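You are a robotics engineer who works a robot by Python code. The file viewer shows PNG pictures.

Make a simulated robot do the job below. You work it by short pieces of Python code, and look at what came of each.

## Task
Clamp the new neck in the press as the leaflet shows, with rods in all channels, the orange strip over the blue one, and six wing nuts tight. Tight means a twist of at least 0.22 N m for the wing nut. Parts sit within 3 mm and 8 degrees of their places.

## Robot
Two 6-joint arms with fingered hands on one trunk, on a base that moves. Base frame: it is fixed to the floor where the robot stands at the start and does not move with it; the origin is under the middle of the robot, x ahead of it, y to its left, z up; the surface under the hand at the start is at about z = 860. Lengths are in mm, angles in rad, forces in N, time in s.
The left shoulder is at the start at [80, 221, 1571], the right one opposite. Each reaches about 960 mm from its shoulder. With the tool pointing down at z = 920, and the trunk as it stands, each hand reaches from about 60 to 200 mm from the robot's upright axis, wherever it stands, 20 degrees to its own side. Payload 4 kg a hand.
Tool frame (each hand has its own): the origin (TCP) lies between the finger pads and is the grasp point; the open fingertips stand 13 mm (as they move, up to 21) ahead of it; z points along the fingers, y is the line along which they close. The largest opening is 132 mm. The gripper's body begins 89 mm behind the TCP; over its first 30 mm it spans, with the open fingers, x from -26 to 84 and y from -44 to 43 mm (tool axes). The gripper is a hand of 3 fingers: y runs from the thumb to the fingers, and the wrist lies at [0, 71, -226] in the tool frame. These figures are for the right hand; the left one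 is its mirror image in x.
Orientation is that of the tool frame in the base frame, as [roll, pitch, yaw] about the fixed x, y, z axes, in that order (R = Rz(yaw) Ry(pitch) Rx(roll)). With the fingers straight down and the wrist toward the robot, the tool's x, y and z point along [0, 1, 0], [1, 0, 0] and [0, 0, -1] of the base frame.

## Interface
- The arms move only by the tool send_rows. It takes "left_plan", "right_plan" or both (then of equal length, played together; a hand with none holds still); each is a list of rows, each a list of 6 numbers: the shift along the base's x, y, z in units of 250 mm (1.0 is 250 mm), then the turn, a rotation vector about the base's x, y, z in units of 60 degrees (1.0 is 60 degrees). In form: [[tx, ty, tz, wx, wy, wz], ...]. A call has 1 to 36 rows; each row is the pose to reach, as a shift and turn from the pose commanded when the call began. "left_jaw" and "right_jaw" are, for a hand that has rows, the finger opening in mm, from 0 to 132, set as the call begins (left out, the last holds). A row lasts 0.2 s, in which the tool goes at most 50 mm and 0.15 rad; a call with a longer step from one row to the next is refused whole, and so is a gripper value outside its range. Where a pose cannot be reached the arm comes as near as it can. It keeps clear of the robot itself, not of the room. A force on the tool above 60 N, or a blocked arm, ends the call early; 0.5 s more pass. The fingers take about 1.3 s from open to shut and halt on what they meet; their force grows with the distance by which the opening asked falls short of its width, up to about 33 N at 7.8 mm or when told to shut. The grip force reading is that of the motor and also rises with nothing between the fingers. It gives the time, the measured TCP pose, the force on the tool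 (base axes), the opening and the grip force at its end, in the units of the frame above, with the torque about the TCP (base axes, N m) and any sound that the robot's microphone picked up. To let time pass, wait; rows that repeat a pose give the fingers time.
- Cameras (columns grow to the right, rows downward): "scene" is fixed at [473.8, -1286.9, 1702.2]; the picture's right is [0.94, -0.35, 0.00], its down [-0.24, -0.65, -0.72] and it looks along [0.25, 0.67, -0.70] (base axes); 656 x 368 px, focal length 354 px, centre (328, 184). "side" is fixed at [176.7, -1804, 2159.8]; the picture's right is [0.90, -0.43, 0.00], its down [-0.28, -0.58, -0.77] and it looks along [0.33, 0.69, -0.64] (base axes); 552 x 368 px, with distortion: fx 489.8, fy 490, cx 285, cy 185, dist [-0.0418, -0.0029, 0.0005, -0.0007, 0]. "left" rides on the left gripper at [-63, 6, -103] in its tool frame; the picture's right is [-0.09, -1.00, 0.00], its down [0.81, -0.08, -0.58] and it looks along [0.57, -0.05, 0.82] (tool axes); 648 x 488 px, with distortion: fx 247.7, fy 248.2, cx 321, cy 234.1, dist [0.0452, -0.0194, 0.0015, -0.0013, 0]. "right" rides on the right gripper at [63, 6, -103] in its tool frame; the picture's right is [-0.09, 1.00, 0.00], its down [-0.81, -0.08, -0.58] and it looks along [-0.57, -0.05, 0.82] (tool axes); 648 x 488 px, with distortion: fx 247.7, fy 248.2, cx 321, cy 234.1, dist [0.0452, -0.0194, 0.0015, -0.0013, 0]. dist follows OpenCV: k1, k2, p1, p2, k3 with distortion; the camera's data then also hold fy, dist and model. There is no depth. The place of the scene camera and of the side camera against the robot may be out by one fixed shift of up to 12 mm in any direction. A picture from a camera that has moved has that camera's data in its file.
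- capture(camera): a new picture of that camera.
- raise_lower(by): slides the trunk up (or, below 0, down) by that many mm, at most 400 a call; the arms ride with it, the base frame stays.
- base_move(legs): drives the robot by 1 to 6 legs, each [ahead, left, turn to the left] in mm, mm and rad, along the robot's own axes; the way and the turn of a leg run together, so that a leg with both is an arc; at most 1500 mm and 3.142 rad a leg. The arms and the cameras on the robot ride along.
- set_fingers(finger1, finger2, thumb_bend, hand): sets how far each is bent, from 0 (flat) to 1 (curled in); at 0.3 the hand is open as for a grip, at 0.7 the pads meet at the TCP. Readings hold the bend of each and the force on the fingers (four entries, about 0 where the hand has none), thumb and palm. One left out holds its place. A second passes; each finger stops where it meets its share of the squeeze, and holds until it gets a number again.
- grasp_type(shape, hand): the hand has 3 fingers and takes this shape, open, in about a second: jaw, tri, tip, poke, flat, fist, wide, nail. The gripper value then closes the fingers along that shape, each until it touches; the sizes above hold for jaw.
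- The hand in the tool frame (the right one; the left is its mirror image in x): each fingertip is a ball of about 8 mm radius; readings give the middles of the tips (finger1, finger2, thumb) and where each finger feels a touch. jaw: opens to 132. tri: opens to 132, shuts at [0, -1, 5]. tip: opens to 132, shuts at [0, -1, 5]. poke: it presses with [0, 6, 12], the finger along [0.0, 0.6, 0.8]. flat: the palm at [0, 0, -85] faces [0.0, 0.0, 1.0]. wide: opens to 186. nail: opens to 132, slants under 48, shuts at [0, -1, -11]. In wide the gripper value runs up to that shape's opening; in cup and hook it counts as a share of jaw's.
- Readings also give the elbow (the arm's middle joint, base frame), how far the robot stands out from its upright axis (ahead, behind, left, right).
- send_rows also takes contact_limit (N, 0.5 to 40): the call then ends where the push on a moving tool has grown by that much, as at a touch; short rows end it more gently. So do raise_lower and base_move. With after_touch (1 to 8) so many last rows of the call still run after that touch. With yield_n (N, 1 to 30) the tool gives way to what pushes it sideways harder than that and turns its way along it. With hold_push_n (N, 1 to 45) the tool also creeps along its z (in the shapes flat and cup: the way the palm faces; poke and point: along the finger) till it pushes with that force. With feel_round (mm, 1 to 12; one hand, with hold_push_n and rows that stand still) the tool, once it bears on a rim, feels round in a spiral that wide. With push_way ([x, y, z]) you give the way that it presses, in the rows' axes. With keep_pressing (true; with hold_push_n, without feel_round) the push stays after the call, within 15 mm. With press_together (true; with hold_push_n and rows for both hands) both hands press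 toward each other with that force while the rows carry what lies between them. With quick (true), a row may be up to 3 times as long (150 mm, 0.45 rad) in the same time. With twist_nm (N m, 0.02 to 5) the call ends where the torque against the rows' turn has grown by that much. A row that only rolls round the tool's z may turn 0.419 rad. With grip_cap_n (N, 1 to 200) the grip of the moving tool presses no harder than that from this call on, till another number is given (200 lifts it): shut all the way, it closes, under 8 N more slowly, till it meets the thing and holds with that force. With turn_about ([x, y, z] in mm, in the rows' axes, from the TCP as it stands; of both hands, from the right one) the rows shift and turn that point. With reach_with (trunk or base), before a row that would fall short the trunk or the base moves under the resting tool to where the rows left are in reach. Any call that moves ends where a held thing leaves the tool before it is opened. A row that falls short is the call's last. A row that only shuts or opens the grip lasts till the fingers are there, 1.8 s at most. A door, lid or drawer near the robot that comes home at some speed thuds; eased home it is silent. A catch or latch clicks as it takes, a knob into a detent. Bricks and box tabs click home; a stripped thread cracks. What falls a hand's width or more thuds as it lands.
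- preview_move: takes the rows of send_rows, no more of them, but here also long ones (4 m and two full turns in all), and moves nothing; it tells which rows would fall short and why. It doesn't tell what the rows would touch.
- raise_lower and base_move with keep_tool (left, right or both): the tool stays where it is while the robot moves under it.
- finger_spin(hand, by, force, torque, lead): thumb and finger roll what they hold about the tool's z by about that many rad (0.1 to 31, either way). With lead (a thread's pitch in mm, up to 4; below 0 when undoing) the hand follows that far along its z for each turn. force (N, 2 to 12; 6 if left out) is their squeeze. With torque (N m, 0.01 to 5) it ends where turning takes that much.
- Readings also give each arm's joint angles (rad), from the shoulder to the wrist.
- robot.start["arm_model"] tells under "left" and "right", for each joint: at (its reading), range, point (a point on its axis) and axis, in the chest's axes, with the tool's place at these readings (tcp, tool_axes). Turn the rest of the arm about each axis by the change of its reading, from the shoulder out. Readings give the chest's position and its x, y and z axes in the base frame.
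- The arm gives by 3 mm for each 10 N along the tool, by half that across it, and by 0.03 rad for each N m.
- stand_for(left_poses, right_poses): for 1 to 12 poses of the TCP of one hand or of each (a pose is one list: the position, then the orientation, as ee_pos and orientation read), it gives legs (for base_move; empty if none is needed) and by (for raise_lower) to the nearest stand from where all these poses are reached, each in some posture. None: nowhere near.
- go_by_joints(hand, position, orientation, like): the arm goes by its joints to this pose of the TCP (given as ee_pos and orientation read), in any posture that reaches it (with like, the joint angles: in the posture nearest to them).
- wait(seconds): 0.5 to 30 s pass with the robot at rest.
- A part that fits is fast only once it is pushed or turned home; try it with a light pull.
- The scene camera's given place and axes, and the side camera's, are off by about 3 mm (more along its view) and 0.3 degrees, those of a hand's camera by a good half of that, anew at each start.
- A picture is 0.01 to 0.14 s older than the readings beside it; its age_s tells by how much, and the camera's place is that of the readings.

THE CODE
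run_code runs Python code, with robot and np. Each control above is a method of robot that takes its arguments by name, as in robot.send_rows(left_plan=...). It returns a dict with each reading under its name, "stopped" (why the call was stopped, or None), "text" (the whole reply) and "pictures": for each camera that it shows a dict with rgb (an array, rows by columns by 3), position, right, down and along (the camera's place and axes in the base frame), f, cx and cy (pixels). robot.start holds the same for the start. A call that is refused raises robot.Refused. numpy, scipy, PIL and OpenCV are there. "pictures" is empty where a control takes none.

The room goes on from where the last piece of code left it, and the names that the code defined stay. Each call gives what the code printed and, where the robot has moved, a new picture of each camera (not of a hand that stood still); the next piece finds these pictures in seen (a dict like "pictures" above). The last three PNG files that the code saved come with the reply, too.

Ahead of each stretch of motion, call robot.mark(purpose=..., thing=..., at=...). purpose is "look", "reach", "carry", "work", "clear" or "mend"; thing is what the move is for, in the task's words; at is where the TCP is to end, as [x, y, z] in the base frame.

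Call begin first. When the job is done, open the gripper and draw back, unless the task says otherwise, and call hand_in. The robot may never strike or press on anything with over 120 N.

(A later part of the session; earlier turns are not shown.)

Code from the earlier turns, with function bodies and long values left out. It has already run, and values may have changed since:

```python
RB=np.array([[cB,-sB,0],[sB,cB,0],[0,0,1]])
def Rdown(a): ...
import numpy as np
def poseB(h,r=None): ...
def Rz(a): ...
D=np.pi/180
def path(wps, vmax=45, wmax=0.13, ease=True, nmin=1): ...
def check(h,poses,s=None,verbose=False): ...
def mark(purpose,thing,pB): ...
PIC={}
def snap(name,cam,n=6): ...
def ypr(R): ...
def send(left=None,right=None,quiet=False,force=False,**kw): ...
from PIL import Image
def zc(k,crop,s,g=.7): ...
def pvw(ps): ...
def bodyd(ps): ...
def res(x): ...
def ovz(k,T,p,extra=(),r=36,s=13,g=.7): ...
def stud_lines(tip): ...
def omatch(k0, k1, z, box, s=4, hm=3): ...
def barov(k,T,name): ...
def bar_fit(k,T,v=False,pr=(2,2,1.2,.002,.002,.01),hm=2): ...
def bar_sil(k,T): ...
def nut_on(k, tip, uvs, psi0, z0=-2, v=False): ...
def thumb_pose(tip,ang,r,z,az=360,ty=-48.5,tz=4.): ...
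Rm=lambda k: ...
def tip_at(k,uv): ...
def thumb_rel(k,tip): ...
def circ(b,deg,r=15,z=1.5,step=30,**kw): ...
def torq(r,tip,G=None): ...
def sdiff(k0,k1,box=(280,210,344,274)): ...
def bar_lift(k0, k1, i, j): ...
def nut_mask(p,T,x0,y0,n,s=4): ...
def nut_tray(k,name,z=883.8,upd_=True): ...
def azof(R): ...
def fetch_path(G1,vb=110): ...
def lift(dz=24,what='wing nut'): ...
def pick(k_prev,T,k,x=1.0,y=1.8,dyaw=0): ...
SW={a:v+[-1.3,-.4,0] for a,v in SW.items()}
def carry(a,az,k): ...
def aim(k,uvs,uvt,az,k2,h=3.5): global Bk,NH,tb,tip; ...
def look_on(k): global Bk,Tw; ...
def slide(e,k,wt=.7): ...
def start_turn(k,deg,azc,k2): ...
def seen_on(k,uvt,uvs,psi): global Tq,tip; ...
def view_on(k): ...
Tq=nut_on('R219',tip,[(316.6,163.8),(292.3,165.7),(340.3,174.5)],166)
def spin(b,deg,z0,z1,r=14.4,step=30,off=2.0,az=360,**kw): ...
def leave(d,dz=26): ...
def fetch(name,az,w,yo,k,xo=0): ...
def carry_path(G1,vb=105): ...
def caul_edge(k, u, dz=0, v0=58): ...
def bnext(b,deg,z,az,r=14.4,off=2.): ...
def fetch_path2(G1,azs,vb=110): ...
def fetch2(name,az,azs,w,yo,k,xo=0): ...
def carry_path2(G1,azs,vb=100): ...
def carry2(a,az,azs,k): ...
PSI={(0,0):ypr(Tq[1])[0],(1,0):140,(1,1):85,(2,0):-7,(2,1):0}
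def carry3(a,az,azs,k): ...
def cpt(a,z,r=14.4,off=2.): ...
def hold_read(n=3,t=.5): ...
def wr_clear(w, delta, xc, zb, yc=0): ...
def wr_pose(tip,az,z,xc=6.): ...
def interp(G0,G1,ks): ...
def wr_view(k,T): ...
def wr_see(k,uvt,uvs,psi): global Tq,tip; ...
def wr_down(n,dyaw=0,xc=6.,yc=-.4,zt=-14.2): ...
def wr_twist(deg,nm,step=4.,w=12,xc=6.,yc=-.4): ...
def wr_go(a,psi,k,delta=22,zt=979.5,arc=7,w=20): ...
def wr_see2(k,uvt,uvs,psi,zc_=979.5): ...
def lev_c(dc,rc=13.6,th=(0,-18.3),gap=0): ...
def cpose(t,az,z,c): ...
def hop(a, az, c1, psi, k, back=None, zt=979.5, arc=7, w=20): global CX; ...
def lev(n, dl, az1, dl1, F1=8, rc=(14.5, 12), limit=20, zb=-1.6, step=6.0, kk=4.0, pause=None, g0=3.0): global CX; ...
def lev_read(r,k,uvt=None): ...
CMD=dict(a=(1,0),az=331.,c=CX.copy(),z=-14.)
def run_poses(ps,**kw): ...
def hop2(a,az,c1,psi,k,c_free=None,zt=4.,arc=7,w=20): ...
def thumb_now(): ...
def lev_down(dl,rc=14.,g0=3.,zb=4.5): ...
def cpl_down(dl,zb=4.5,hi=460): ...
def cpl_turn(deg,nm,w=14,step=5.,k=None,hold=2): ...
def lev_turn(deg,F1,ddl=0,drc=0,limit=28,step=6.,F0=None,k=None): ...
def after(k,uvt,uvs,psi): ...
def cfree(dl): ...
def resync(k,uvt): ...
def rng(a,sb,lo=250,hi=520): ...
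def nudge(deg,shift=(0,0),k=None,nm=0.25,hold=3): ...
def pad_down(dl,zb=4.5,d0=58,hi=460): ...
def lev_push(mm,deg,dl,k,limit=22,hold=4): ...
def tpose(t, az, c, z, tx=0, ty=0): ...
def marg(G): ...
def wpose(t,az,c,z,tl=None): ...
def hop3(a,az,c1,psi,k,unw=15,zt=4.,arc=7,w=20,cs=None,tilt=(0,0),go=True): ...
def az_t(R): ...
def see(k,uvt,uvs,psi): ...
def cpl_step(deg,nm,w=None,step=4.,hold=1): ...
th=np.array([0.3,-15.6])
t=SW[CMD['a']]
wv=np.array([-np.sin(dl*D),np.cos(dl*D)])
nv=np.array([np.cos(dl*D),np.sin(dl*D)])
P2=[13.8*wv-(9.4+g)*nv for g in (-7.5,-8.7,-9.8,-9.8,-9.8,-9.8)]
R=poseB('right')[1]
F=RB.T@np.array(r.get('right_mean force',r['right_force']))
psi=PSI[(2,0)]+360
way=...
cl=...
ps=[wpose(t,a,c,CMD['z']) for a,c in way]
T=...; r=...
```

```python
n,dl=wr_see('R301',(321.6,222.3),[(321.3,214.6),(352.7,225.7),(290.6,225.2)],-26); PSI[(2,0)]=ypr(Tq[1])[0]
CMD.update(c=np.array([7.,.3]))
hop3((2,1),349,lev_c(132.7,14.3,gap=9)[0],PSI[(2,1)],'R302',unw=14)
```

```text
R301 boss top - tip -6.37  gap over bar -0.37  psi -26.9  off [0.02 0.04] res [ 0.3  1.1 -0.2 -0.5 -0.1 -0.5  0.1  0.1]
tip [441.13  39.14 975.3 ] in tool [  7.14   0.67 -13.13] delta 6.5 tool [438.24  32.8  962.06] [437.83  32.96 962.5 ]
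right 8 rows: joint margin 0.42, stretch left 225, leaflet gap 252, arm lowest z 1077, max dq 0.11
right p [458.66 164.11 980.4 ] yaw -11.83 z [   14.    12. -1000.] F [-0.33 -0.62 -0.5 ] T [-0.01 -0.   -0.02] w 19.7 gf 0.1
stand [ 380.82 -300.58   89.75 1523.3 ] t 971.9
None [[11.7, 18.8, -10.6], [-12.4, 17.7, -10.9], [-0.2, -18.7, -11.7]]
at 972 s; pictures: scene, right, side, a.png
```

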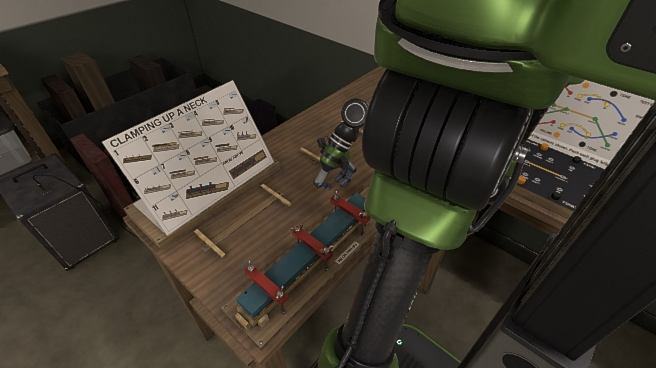

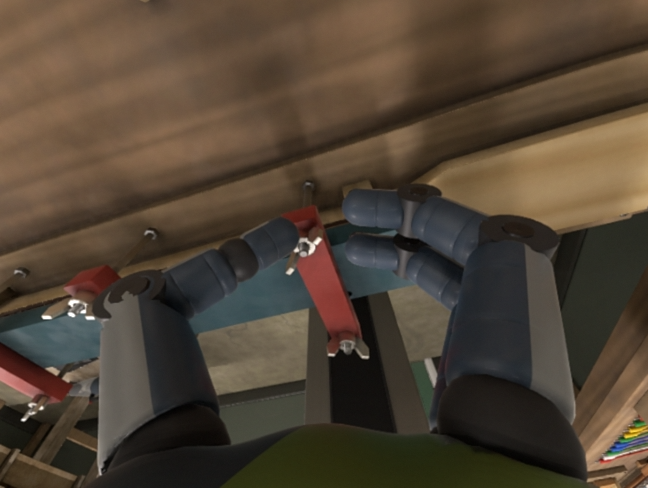

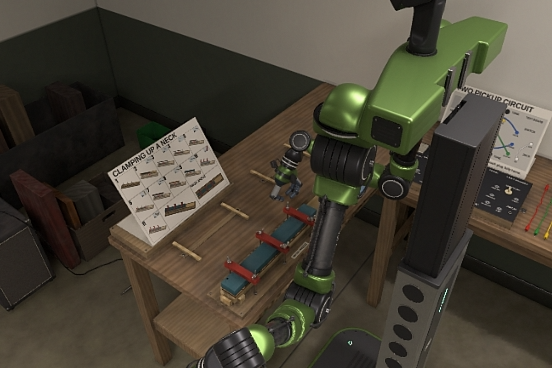

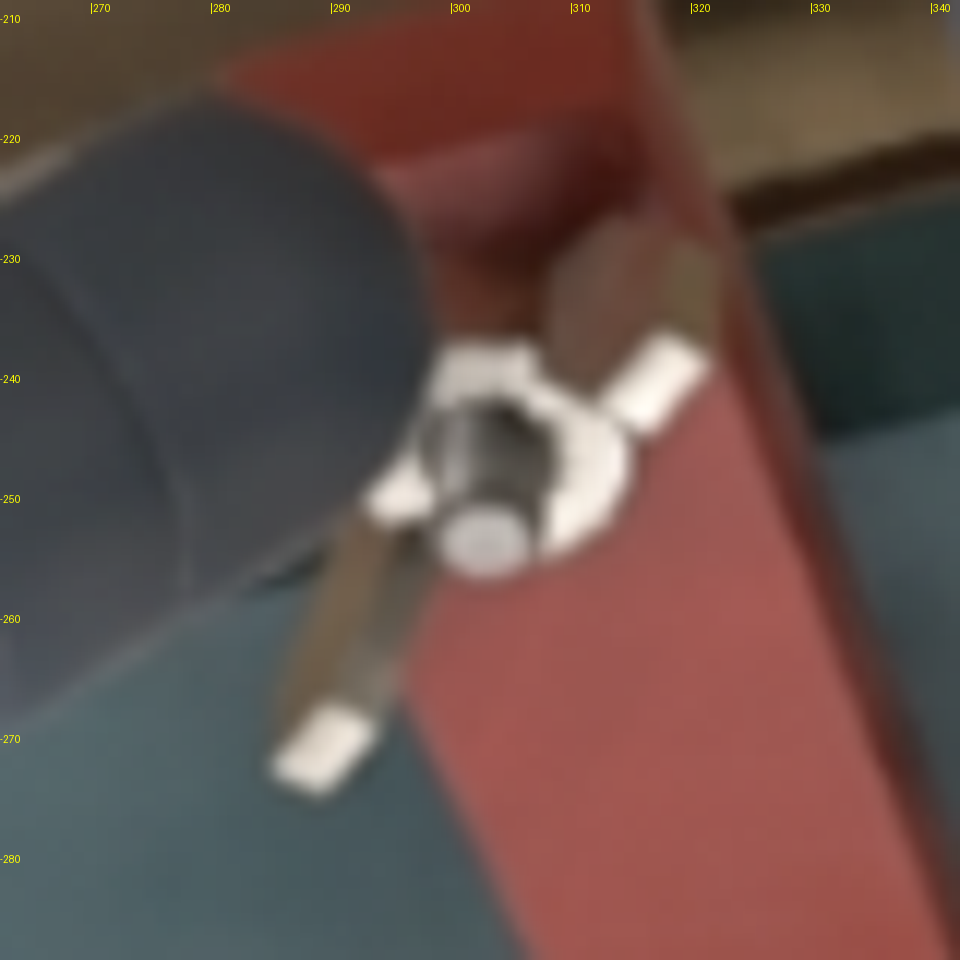

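```python
dl=see('R302',(302.75,253.5),[(303.2,246.25),(317,240.3),(289.3,270.8)],36); print(dl)
lev_down(dl,rc=14.)
t=SW[CMD['a']]; th=CMD['th']; az0=CMD['az']
gs=[0,-3,-5.5,-8,-10,-11.5,-12.6,-12.6,-12.6,-12.6]
ps=[wpose(t,az0,lev_c(dl,14.,th[:2],g)[0],CMD['z']) for g in gs]
mark('work','wing nut',ps[-1][0]); r=run_poses(ps,contact_limit=32)
CMD.update(c=lev_c(dl,14.,th[:2],gs[-1])[0],gap=gs[-1]); R=poseB('right')[1]; F=RB.T@np.array(r.get('right_mean force',r['right_force'])); CMD['last']=(r,R,F)
print(R.T@F,r['right_torque'],r['right_finger forces'],r['right_fingertips'],r.get('right_touch')); wr_view('R303',Tq)
```

```text
R302 boss top - tip -6.38  gap over bar -0.38  psi 35.4  off [0.07 0.16] res [ 0.4  0.7 -1.   1.3  0.7 -1.7  0.3  0.6]
tip [440.96 142.2  975.3 ] in tool [-24.05 -13.03   4.7 ] delta -47.3 tool [458.6  163.01 980.43] [458.66 164.11 980.4 ]
expected [-22.99 -14.48] 4.0 use [-23.86 -12.99] 4.459587158717113 az 349 348.17370777229934
133.19732951743833
right p [464.66 159.43 959.3 ] yaw -11.77 z [   15.     8. -1000.] F [-0.46 -0.44 -0.1 ] T [ 0.03 -0.01 -0.02] w 19.7 gf 0.1
stand [ 380.88 -300.05   89.75 1523.3 ] t 973.3
right p [470.19 151.94 961.4 ] yaw -12.51 z [   16.    12. -1000.] F [-12.13  18.26  -2.8 ] T [-0.25 -0.19 -0.32] w 21.0 gf 0.0
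stand [ 378.66 -294.44   89.77 1524.6 ] t 975.9
  meanF [-9.84 16.81 -2.07]
[ 14.25 -13.28   2.12] [-0.13, -0.28, -0.32] [0.0, 0.0, 0.0, 0.1, 21.9, 0.0] [[11.7, 18.8, -10.6], [-12.4, 17.7, -10.9], [0.4, -22.5, -11.4]] [None, None, [-3.9, -17.7, -11.2]]
at 976 s; pictures: scene, right, side, a.png
```

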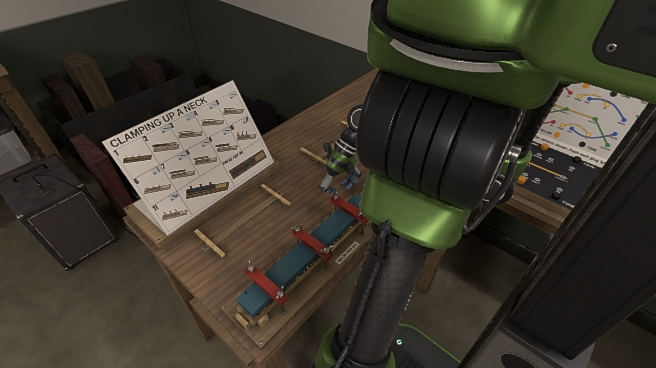

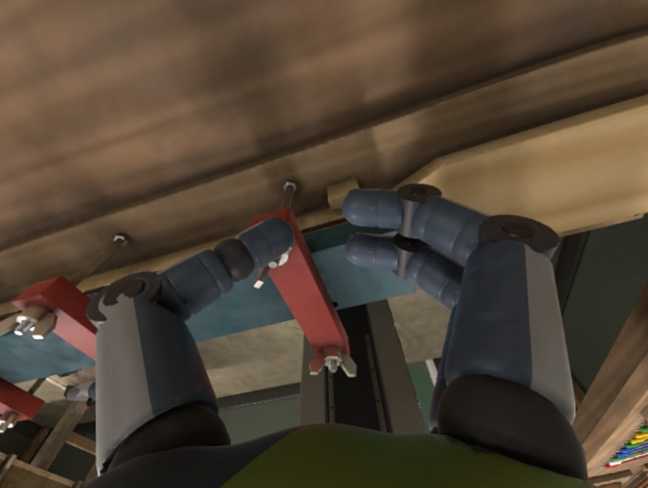

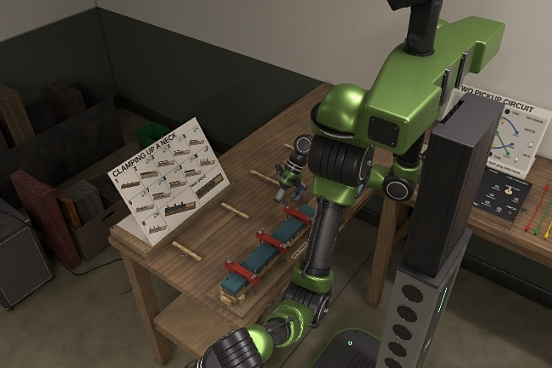

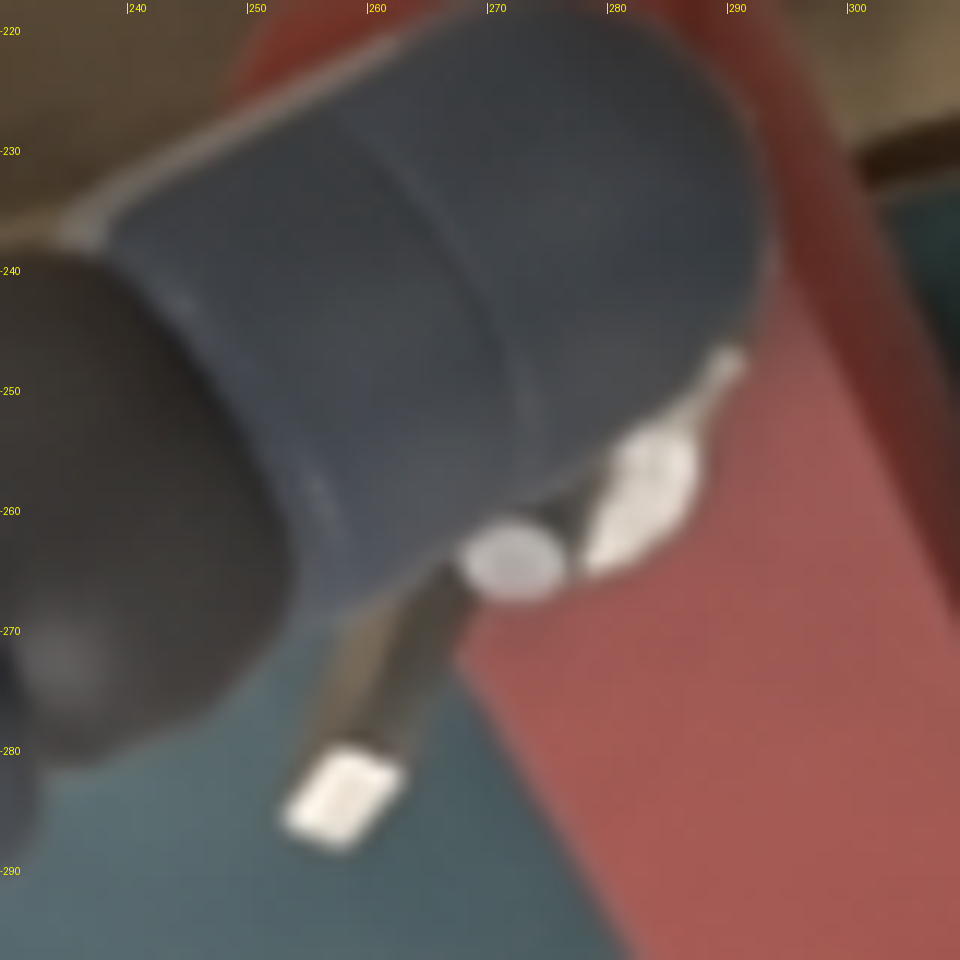

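```python
r0,R0,F0=CMD['last']; CMD['last']=(r0,R0,RB.T@np.array(r0['right_force']))
d_=after('R303',(272.2,264.3),[None,None,(258,283.8)],36)
gs=[-13.7,-14.8,-15.6,-15.6,-15.6,-15.6]
ps=[wpose(t,az0,lev_c(dl,14.,th[:2],g)[0],CMD['z']) for g in gs]
mark('work','wing nut',ps[-1][0]); r=run_poses(ps,contact_limit=14)
CMD.update(c=lev_c(dl,14.,th[:2],gs[-1])[0],gap=gs[-1]); R=poseB('right')[1]; F=RB.T@np.array(r.get('right_mean force',r['right_force'])); CMD['last']=(r,R,F)
print(R.T@F,r['right_torque'],r['right_finger forces'],r['right_fingertips'],r.get('right_touch')); wr_view('R304',Tq)
```

```text
R303 boss top - tip -6.44  gap over bar -0.44  psi 35.6  off [-0. -0.] res [ 0. -0. -0. -0.]
tip [441.86 140.96 975.3 ] in tool [-14.74 -25.77 -13.27] delta -48.0 tool [470.43 149.93 962.6 ] [470.19 151.94 961.4 ]
axis [-14.4 -25.6 -13.6]  torque F/T 0.297  touch 0.288 r 13.2
right p [469.88 152.   961.8 ] yaw -12.63 z [   18.    11. -1000.] F [-19.91  25.14  -5.9 ] T [-0.26 -0.29 -0.44] w 20.5 gf 0.1
stand [ 377.18 -292.75   89.77 1524.1 ] t 977.8
  meanF [-18.1   24.51  -5.32]
[ 19.89 -23.1    5.26] [-0.09, -0.38, -0.44] [0.1, 0.1, 0.0, 0.0, 32.5, 0.0] [[11.7, 18.8, -10.6], [-12.4, 17.7, -10.9], [0.0, -21.8, -11.4]] [None, None, [-4.8, -17.2, -11.5]]
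at 978 s; pictures: scene, side, a.png
```

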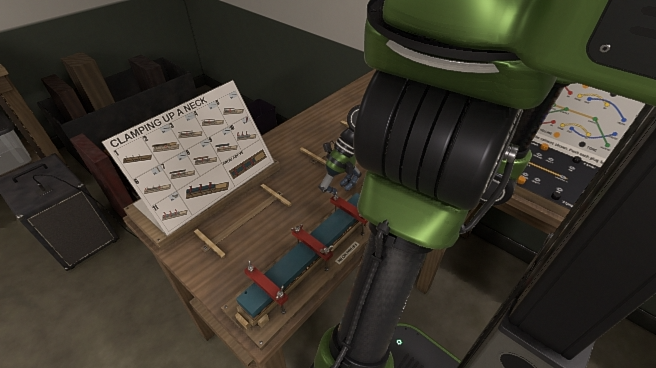

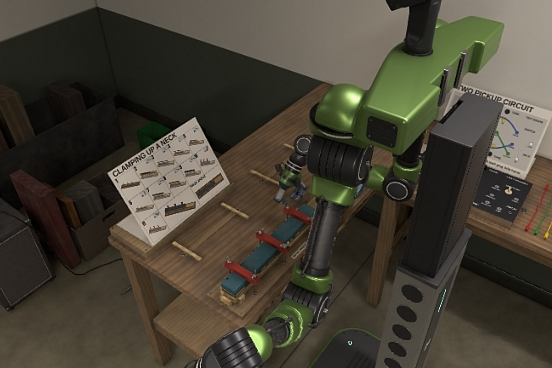

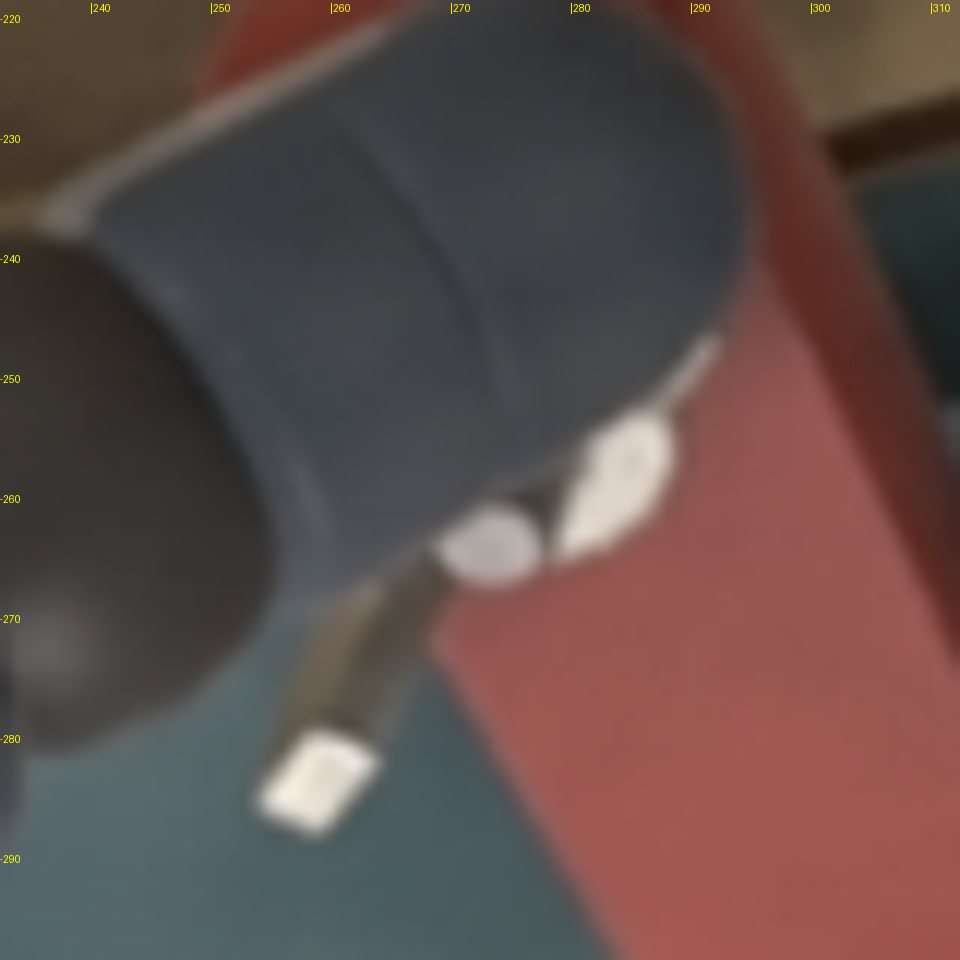

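```python
def hop4(a,az,c1,psi,k,c_free,zt=4.,arc=7,w=None):
    t0=SW[CMD['a']]; t=SW[a]; az0,c0,z0=CMD['az'],CMD['c'],CMD['z']
    up=[wpose(t0,az0+da,c0+(c_free-c0)*s,z) for da,z,s in ((0,z0,.4),(1,z0,.8),(2,z0+2,1),(4,z0+10,1),(6,zt+1,1))]; az1=az0+6; cs=c_free
    L=np.hypot(*(t-t0)[:2]); n=int(max(np.ceil(abs(az-az1)/8.3),np.ceil(L/28),2)); ps=list(up)
    for i in range(1,n+1):
        s=i/n; e=s*s*(3-2*s); ps.append(wpose(t0+(t-t0)*e,az1+(az-az1)*s,cs+(c1-cs)*e,zt+1-s+arc*max(np.sin(np.pi*s),0)**.6))
    tx=pvw(ps); ww=check('right',ps); assert 'every row' in tx,tx
    mark('reach','wing nut',ps[-1][0]); r=run_poses(ps); print(r['stopped'],r['right_fingertips'])
    CMD.update(a=a,az=az,c=np.array(c1,float),z=zt); wr_view(k,(t-[0,0,6.3],Rz(psi*D)))
hop4((1,1),361,np.array([6,-.4]),PSI[(1,1)],'R305',cfree(dl))
```

```text
right 11 rows: joint margin 0.39, stretch left 186, leaflet gap 248, arm lowest z 1078, max dq 0.11
right p [282.39 137.16 978.2 ] yaw 0.38 z [   12.    14. -1000.] F [0.16 0.94 0.9 ] T [ 0.04 -0.01 -0.05] w 20.2 gf 0.0
stand [ 380.93 -298.04   89.75 1524.4 ] t 980.6
None [[11.7, 18.8, -10.6], [-12.4, 17.7, -10.9], [0.3, -18.9, -12.2]]
at 981 s; pictures: scene, right, side, a.png
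```

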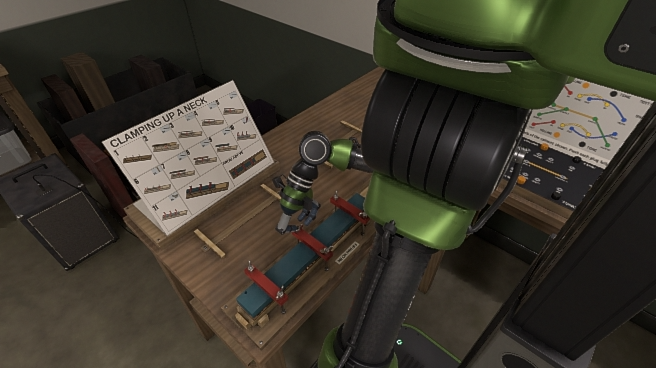

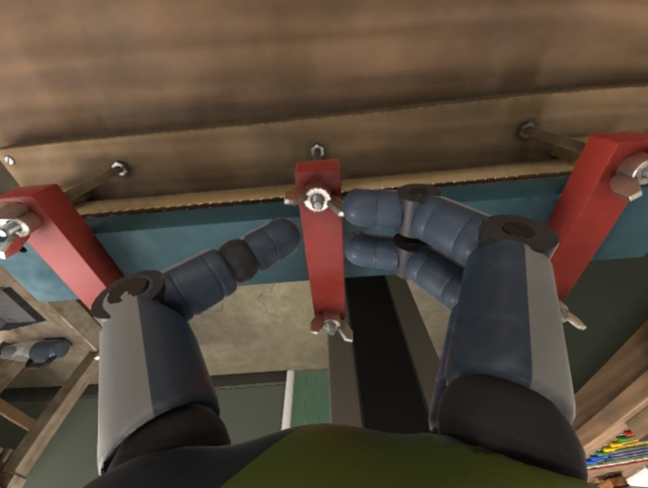

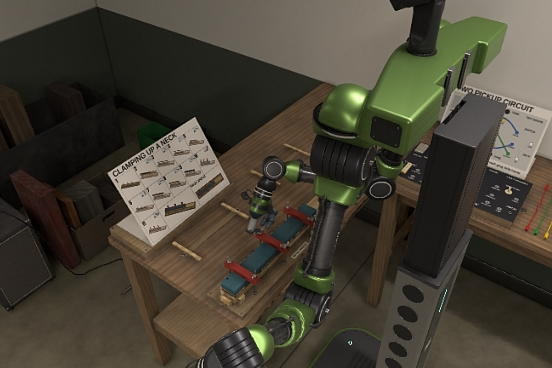

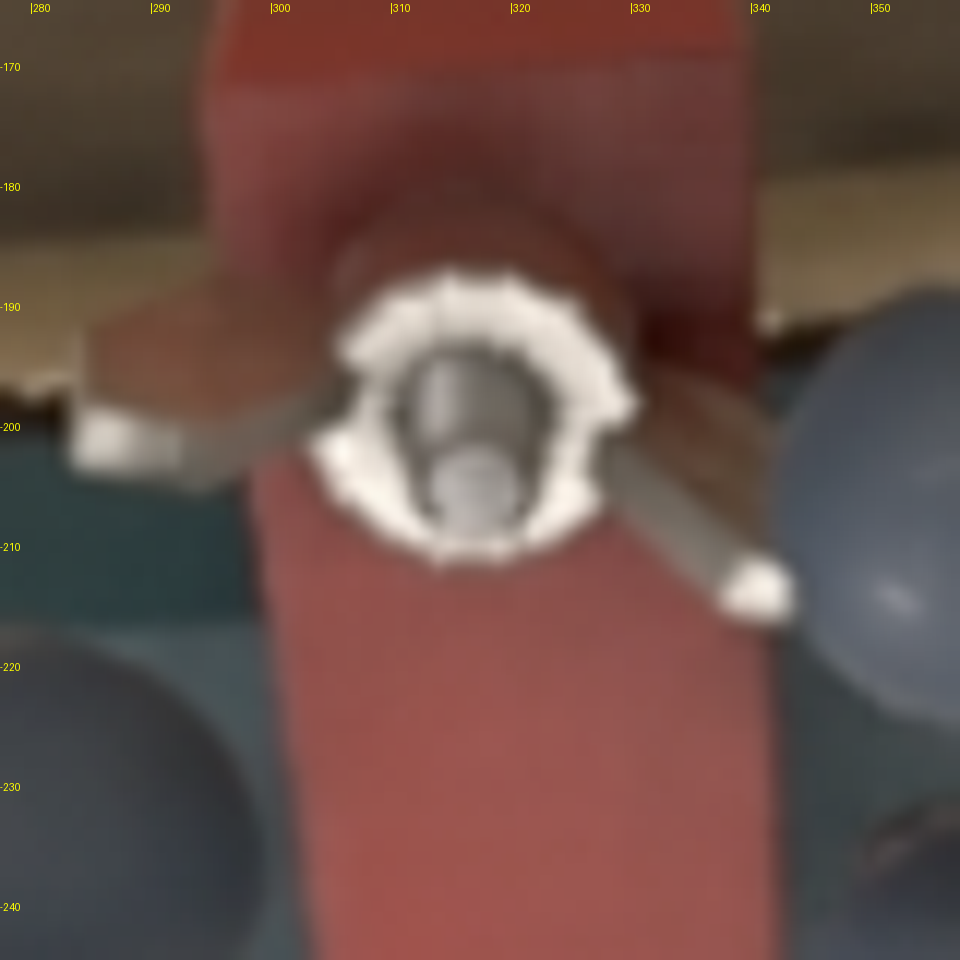

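```python
dl=see('R305',(316.75,205),[(316.8,198.3),None,(288.4,201.5)],-20); print(dl)
cpl_down(dl)
r,T=cpl_step(30,.33,w=14,step=3.)
while T<.3 and not r['stopped'] and CMD['az']>328:
    r,T=cpl_step(8,.38-T,step=3.)
wr_view('R306',Tq)
```

```text
R305 boss top - tip -6.99  gap over bar -0.99  psi -16.9  off [-0.11  0.13] res [-0.9  0.1  1.1  0.2 -0.4  0.5]
tip [280.78 144.05 975.3 ] in tool [ 7.93 -1.57  1.53] delta 17.5 tool [282.41 136.11 976.75] [282.39 137.16 978.2 ]
expected [ 6.  -0.4] 4.0 use [ 7.35 -1.65] 2.6104386671495377 az 361 360.3775707465319
17.609383003097037
right p [281.87 137.89 962.8 ] yaw 4.10 z [   14.    13. -1000.] F [ 0.15  0.71 -0.2 ] T [0.04 0.03 0.02] w 20.2 gf 0.1
stand [ 380.84 -297.99   89.75 1524.4 ] t 981.8
az 348.6  T -0.009  by fingers nan [ 0.5  0.1 -0.2] [0.7, 0.1, 0.1, 0.0, 0.1, 0.0] STOP []
at 984 s; pictures: scene, right, side, a.png
```

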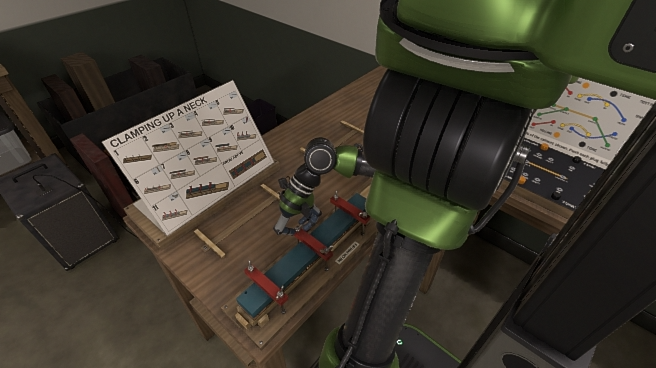

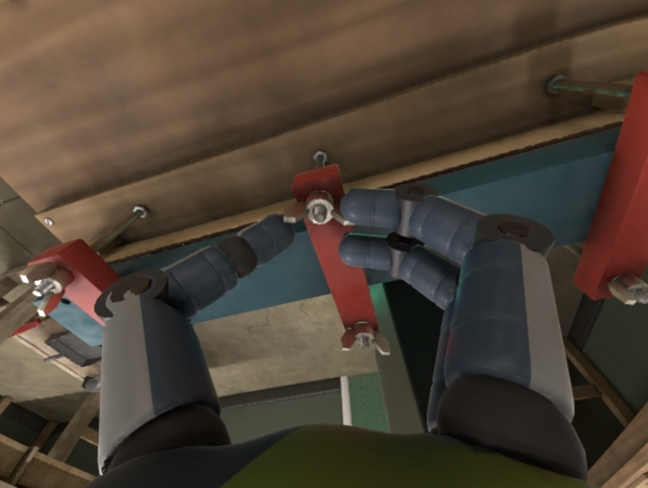

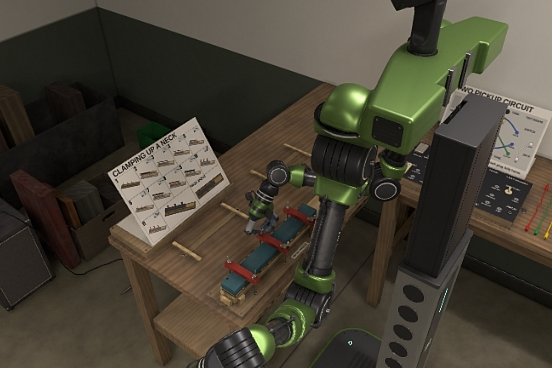

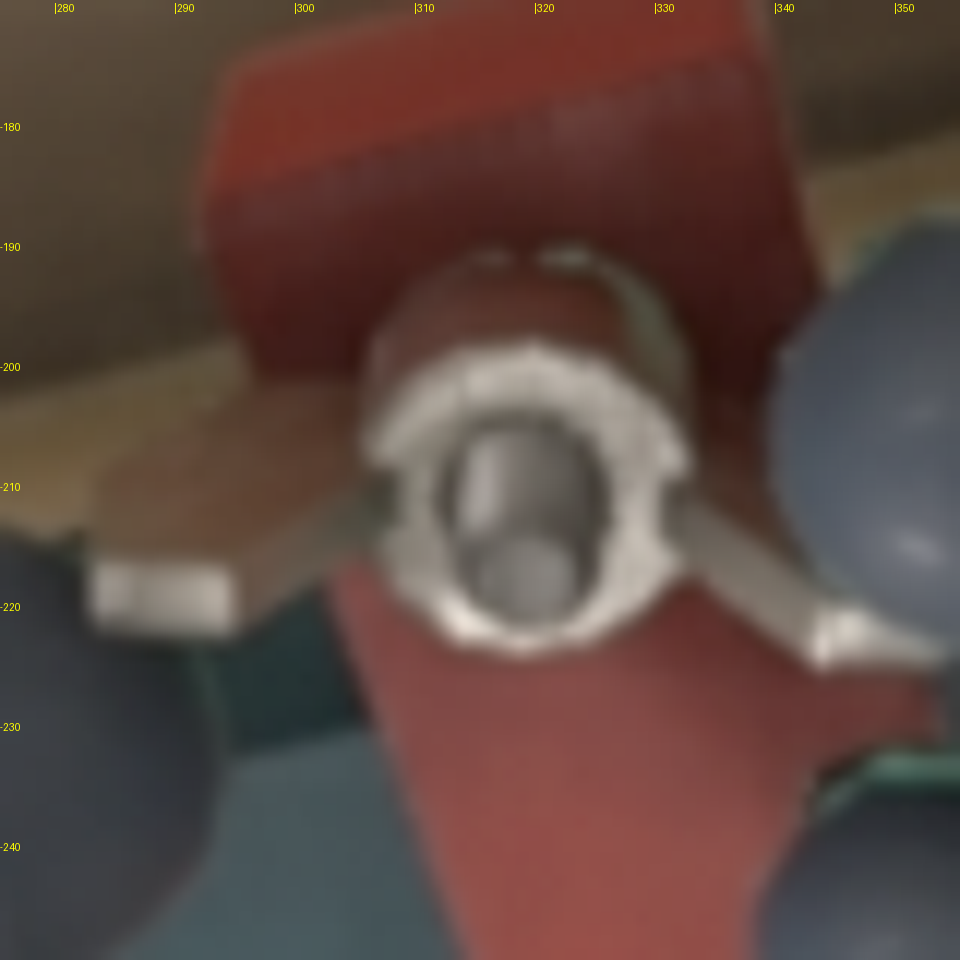

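```python
print(r['text'].split('right_ee_pos')[1])
n,dl=wr_see('R306',(319.2,217.5),[(319.1,210.7),(349,222.3),(289,219.3)],-20); print(CMD)
```

```text
: [610.7, -708.3, 965.5]
right_orientation: [3.137, -0.028, 1.862]
right_force: [0.0, 0.5, 0.2]
right_torque: [-0.02, -0.03, -0.01]
right_width: 15.4
right_finger_force: 0.2
right_shape: nail
right_bend: [0.7, 0.71, 0.48]
right_finger forces: [0.7, 0.1, 0.1, 0.0, 0.1, 0.0]
right_fingertips: [[12.2, 17.6, -11.1], [-11.6, 15.1, -11.3], [-0.1, -23.4, -9.5]]
right_touch: [[5.1, 15.7, -9.7], -, -]
right_joint angles: [-0.651, 0.106, 0.0, 1.682, 0.447, -1.25, 2.382]
right_elbow: [991.3, -836.6, 1157.4]
right joints allow a turn about the tool's z of: [0.524, -1.222]
trunk travel left (down, up): [-777.0, 63.0]
robot x, y, heading: [901.6, -1043.0, 2.063]
stands out: [519.0, 290.0, 779.0, 320.0]
chest position: [902.6, -1044.8, 1523.5]
chest axes: [[-0.4673, 0.8841, -0.0006], [-0.8841, -0.4673, -0.0011], [-0.0012, 0.0, 1.0]]
stopped in row 8 (right hand): the torque grew by the amount asked; the commanded pose is now the measured one
R306 boss top - tip -6.37  gap over bar -0.37  psi -20.2  off [-0.07 -0.12] res [ 0.4  0.9  0.6 -0.5 -0.9 -0.6 -0.3 -0.5]
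tip [281.38 142.36 975.3 ] in tool [ 7.54 -0.36 -9.6 ] delta 8.8 tool [280.3  135.14 965.5 ] [280.66 137.74 965.5 ]
{'a': (1, 1), 'az': np.float64(348.57737445361744), 'c': array([ 6.3, -0.3]), 'z': np.float64(-14.09516724122441), 'bt': np.float64(-6.695167241224408), 'th': array([  0.  , -18.7 , -11.95]), 'dl': np.float64(133.19732951743833), 'rc': 14.0, 'gap': -15.6, 'last': ({'stopped': None, 'text': "clock: 977.8\nleft_ee_pos: [246.3, -1300.9, 1144.7]\nleft_orientation: [3.138, 0.002, 1.006]\nleft_force: [0.1, -0.1, -0.2]\nleft_mean force: [-0.07, 0.0, -0.23]\nleft_torque: [-0.04, -0.04, -0.02]\nleft_width: 71.1\nleft_finger_force: 0.2\nleft_shape: jaw\nleft_bend: [0.49, 0.48, 0.48]\nleft_finger forces: [0.0, 0.1, 0.1, 0.0, 0.0, 0.1]\nleft_fingertips: [[-12.8, 42.9, 5.4], [12.1, 43.6, 4.3], [-0.4, -45.5, 4.6]]\nleft_joint angles: [1.719, 0.333, 0.0, 1.936, 0.682, -1.885, 2.288]\nleft_elbow: [544.6, -1174.5, 1180.2]\nright_ee_pos: [770.9, -606.6, 961.8]\nright_orientation: [3.126, -0.015, 1.841]\nright_force: [-29.4, 12.8, -5.9]\nright_mean force: [-27.51, 13.1, -5.32]\nright_torque: [-0.09, -0.38, -0.44]\nright_width: 20.5\nright_finger_force: 0.1\nright_shape: nail\nright_bend: [0.7, 0.7, 0.48]\nright_finger forces: [0.1, 0.1, 0.0, 0.0, 32.5, 0.0]\nright_fingertips: [[11.7, 18.8, -10.6], [-12.4, 17.7, -10.9], [0.0, -21.8, -11.4]]\nright_touch: [-, -, [-4.8, -17.2, -11.5]]\nright_joint angles: [-0.185, -0.073, 0.0, 1.881, 0.618, -1.497, 2.018]\nright_elbow: [1059.0, -859.8, 1148.7]\nright joints allow a turn about the tool's z of: [0.873, -0.698]\ntrunk travel left (down, up): [-777.0, 63.0]\nrobot x, y, heading: [901.4, -1042.9, 2.063]\nstands out: [536.0, 290.0, 781.0, 298.0]\nchest position: [895.6, -1040.1, 1524.1]\nchest axes: [[-0.4674, 0.884, -0.0051], [-0.884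, -0.4674, -0.0042], [-0.0061, 0.0026, 1.0]]", 'clock': 977.8, 'left_ee_pos': [246.3, -1300.9, 1144.7], 'left_orientation': [3.138, 0.002, 1.006], 'left_force': [0.1, -0.1, -0.2], 'left_mean force': [-0.07, 0.0, -0.23], 'left_torque': [-0.04, -0.04, -0.02], 'left_width': 71.1, 'left_finger_force': 0.2, 'left_shape': 'jaw', 'left_bend': [0.49, 0.48, 0.48], 'left_finger forces': [0.0, 0.1, 0.1, 0.0, 0.0, 0.1], 'left_fingertips': [[-12.8, 42.9, 5.4], [12.1, 43.6, 4.3], [-0.4, -45.5, 4.6]], 'left_joint angles': [1.719, 0.333, 0.0, 1.936, 0.682, -1.885, 2.288], 'left_elbow': [544.6, -1174.5, 1180.2], 'right_ee_pos': [770.9, -606.6, 961.8], 'right_orientation': [3.126, -0.015, 1.841], 'right_force': [-29.4, 12.8, -5.9], 'right_mean force': [-27.51, 13.1, -5.32], 'right_torque': [-0.09, -0.38, -0.44], 'right_width': 20.5, 'right_finger_force': 0.1, 'right_shape': 'nail', 'right_bend': [0.7, 0.7, 0.48], 'right_finger forces': [0.1, 0.1, 0.0, 0.0, 32.5, 0.0], 'right_fingertips': [[11.7, 18.8, -10.6], [-12.4, 17.7, -10.9], [0.0, -21.8, -11.4]], 'right_touch': [None, None, [-4.8, -17.2, -11.5]], 'right_joint angles': [-0.185, -0.073, 0.0, 1.881, 0.618, -1.497, 2.018], 'right_elbow': [1059.0, -859.8, 1148.7], "right joints allow a turn about the tool's z of": [0.873, -0.698], 'trunk travel left (down, up)': [-777.0, 63.0], 'robot x, y, heading': [901.4, -1042.9, 2.063], 'stands out': [536.0, 290.0, 781.0, 298.0], 'chest position': [895.6, -1040.1, 1524.1], 'chest axes': [[-0.4674, 0.884, -0.0051], [-0.884, -0.4674, -0.0042], [-0.0061, 0.0026, 1.0]], 'pictures': {}}, array([[ 0.22,  0.98,  0.02],
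       [ 0.98, -0.22,  0.01],
       [ 0.01,  0.02, -1.  ]]), array([-18.1 ,  24.51,  -5.32])), 'tilt': array([0., 0.])}
at 984 s; pictures: none, as the robot has not moved
```

```python
CMD.update(c=np.array([7.5,-.4]),z=-9.7)
hop3((1,0),354,np.array([6,-.4]),PSI[(1,0)],'R307',unw=7,w=19)
```

```text
right 8 rows: joint margin 0.53, stretch left 177, leaflet gap 268, arm lowest z 1077, max dq 0.10
right p [281.53  33.21 979.1 ] yaw -6.67 z [    9.    20. -1000.] F [0.27 0.08 0.  ] T [ 0.01  0.03 -0.01] w 19.0 gf 0.1
stand [ 381.2  -298.18   89.75 1523.8 ] t 985.9
None [[13.0, 18.1, -11.4], [-11.4, 18.1, -10.8], [0.1, -19.1, -11.8]]
at 986 s; pictures: scene, right, side, a.png
```

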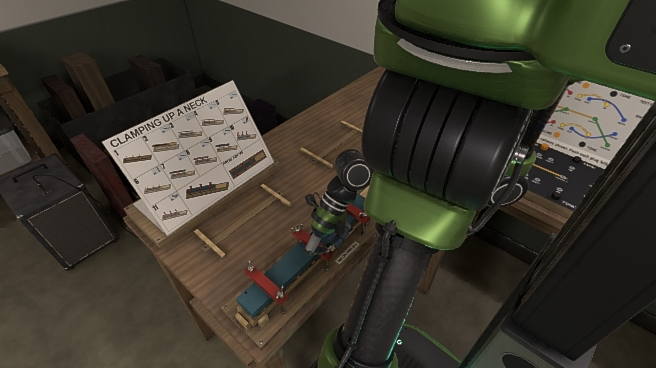

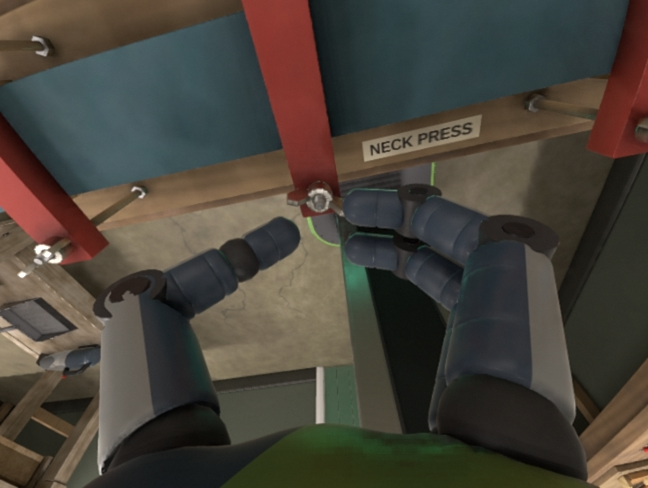

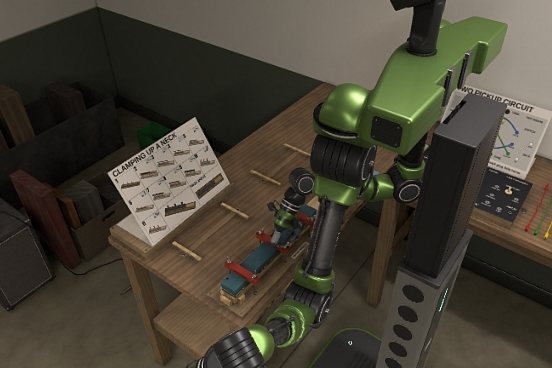

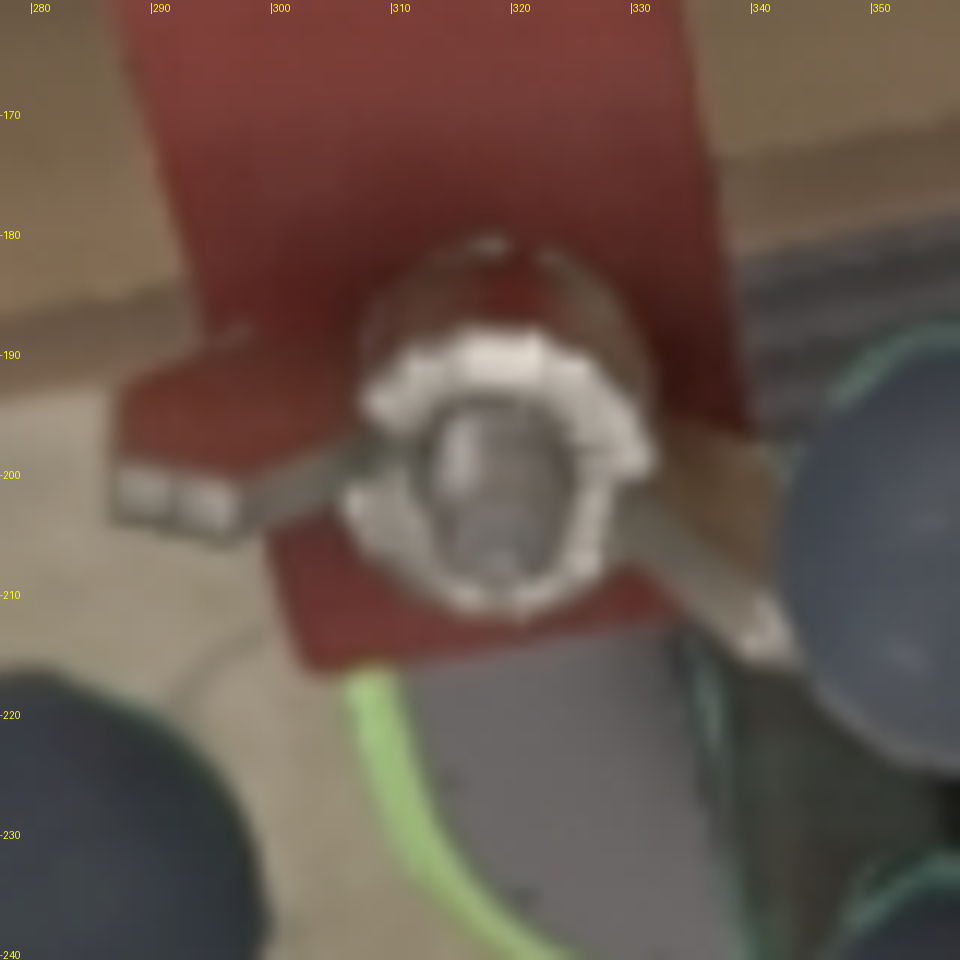

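```python
dl=see('R307',(318.8,205.75),[(318.6,199.5),None,(292.1,201.8)],-27); print(dl)
cpl_down(dl,zb=4.0)
r,T=cpl_step(13,.34,w=13,step=3.)
while T<.34 and not r['stopped'] and CMD['az']>331.5:
    r,T=cpl_step(3,.45-T,step=1.5)
wr_view('R308',Tq)
```

```text
R307 boss top - tip -7.07  gap over bar -1.07  psi -25.7  off [-0.08  0.02] res [ 0.2  0.  -0.  -0.  -0.3  0.1]
tip [282.04  37.37 975.3 ] in tool [ 5.39 -0.86  5.29] delta 19.1 tool [282.22  31.81 980.48] [281.53  33.21 979.1 ]
expected [ 6.  -0.4] 4.0 use [ 5.81 -0.81] 4.509045009193869 az 354 353.33235926533973
19.36069596276991
right p [280.59  33.37 961.3 ] yaw -5.01 z [   10.    17. -1000.] F [ 0.12 -0.63  0.1 ] T [-0.04 -0.01 -0.03] w 19.0 gf 0.0
stand [ 381.24 -298.31   89.75 1523.8 ] t 987.2
az 342.4  T 0.199  by fingers 0.132 [-1.5 -0.1 -1.7] [3.8, 0.0, 0.0, 0.1, 5.2, 0.0] None []
az 339.5  T 0.347  by fingers 0.282 [-2.4 -1.9 -0.4] [8.5, 0.1, 0.0, 0.1, 10.5, 0.0] None []
az 336.7  T 0.316  by fingers 0.307 [-2.1 -0.6 -2.1] [8.7, 0.0, 0.1, 0.0, 11.3, 0.1] None []
az 333.4  T 0.303  by fingers 0.288 [-2.7 -1.   0.1] [8.5, 0.0, 0.1, 0.0, 11.0, 0.0] None []
az 330.9  T 0.316  by fingers 0.300 [-5.3 -0.3 -1.9] [7.9, 0.0, 0.0, 0.0, 13.0, 0.0] None []
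at 992 s; pictures: scene, right, side, a.png
```

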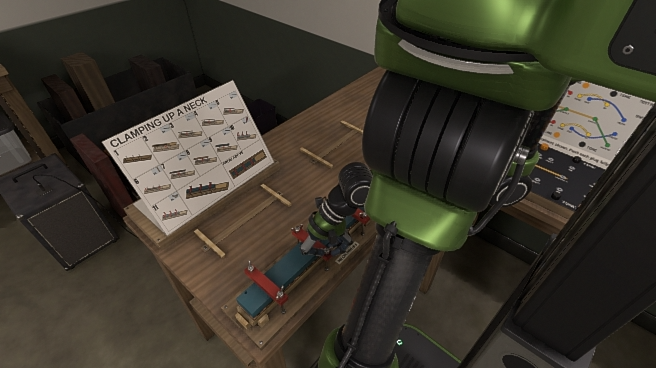

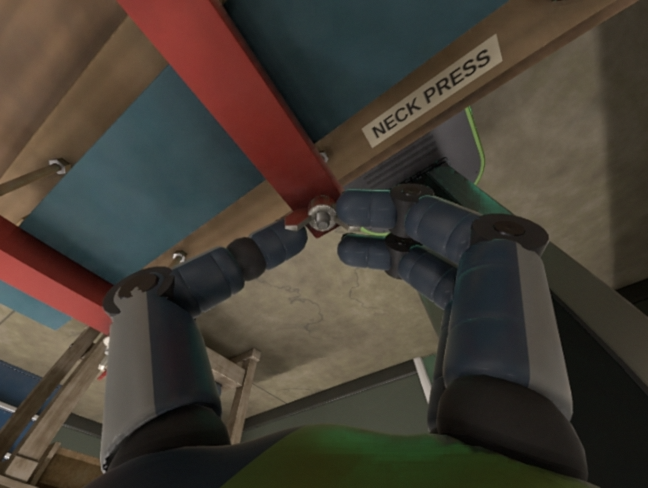

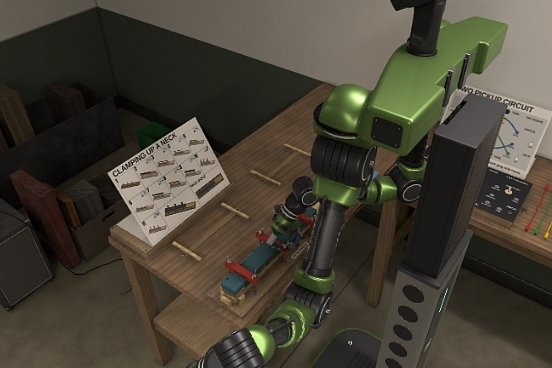

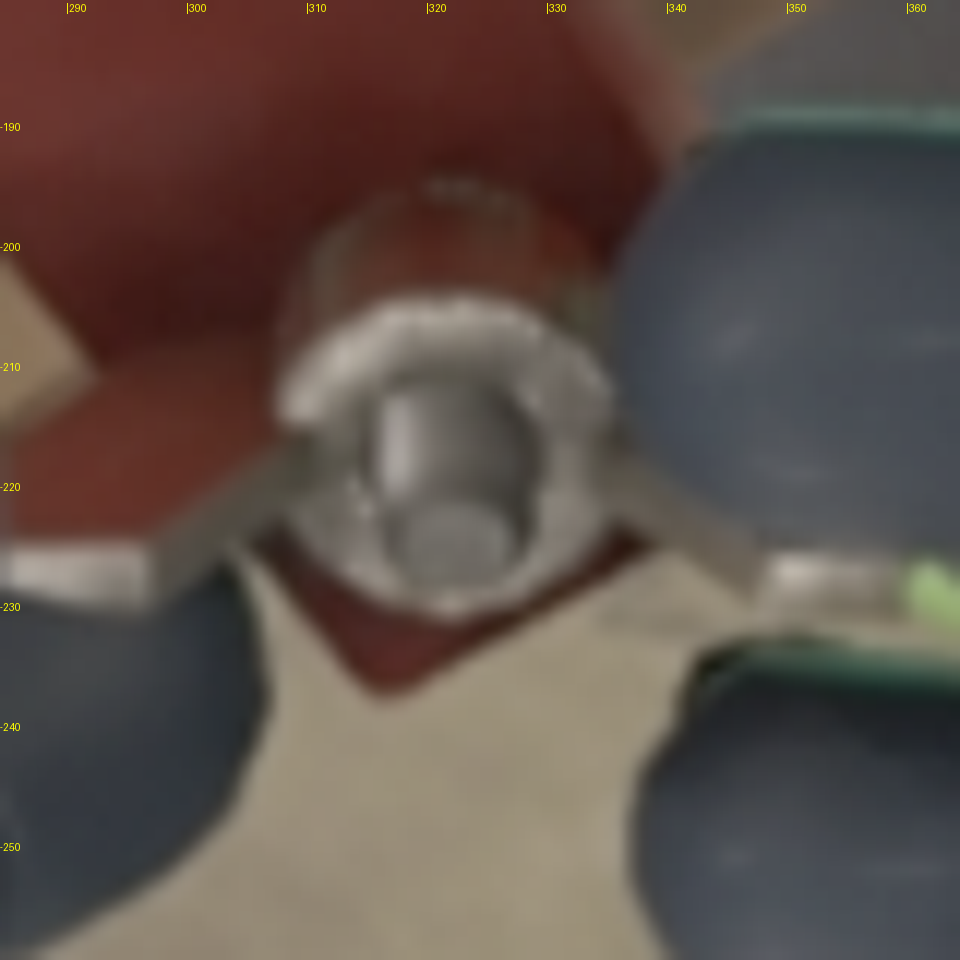

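```python
n,dl=wr_see('R308',(321.8,225.1),[(321.8,217.5),(353.5,228),(290.4,227.3)],-36); PSI[(1,0)]=ypr(Tq[1])[0]
t0=SW[CMD['a']]; az0,c0,z0=CMD['az'],CMD['c'],CMD['z']
up=[wpose(t0,az0+da,c0,z) for da,z in ((7,z0),(13,z0+1),(15,z0+10),(17,z0+26))]
G1=(np.array([400.,20,1130.]),Rdown(350*D))
rest=path([up[-1],(np.array([300.,32,1045.]),Rdown(349*D)),G1],40,.12)
print(len(rest),min(bodyd(rest)),pvw(up+rest)); w=check('right',up+rest)
assert 'every row' in pvw(up+rest) and w[0]>.05
mark('clear','wing nut',G1[0]); r=run_poses(up,right_jaw=20); print(r['stopped'],r['right_finger forces'])
r=send(right=rest,right_jaw=100); print(r['stopped'],r['right_fingertips'])
snap('R309','right',8); snap('S309','scene',12); snap('D309','side',8)
Image.fromarray(np.clip(PIC['R309']['rgb'],0,255).astype('uint8')).resize((1296,976),Image.BICUBIC).save('a.png')
Image.fromarray(np.concatenate([zc('S240',(226,180,376,340),5,.7),zc('S309',(226,180,376,340),5,.7)],1)).save('b.png')
```

```text
R308 boss top - tip -6.39  gap over bar -0.39  psi -35.8  off [0.18 0.13] res [-0.2 -0.7 -1.   0.5  1.   0.5  0.7  0.5]
tip [280.55  38.41 975.3 ] in tool [  6.47   0.69 -14.34] delta 6.6 tool [277.1   33.25 960.83] [278.44  34.86 960.5 ]
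7 329 every row is in reach
right 11 rows: joint margin 0.11, stretch left 238, leaflet gap 358, arm lowest z 1078, max dq 0.13
right p [279.73  31.34 983.9 ] yaw -13.14 z [    7.    16. -1000.] F [-0.11 -0.62  0.7 ] T [ 0.01 -0.   -0.02] w 20.1 gf 0.1
stand [ 380.99 -300.9    89.75 1523.8 ] t 994.8
None [0.0, 0.1, 0.0, 0.0, 0.0, 0.0]
right p [ 400.18   21.89 1131.8 ] yaw -10.04 z [   -2.    -2. -1000.] F [ 0.29  0.75 -1.1 ] T [ 0.    0.01 -0.01] w 100.9 gf 0.1
stand [ 381.52 -300.96   89.76 1523.8 ] t 996.7
None [[12.2, 57.8, 6.2], [-11.9, 58.2, 5.3], [0.3, -59.0, 3.8]]
at 997 s; pictures: scene, right, side, a.png, b.png
```

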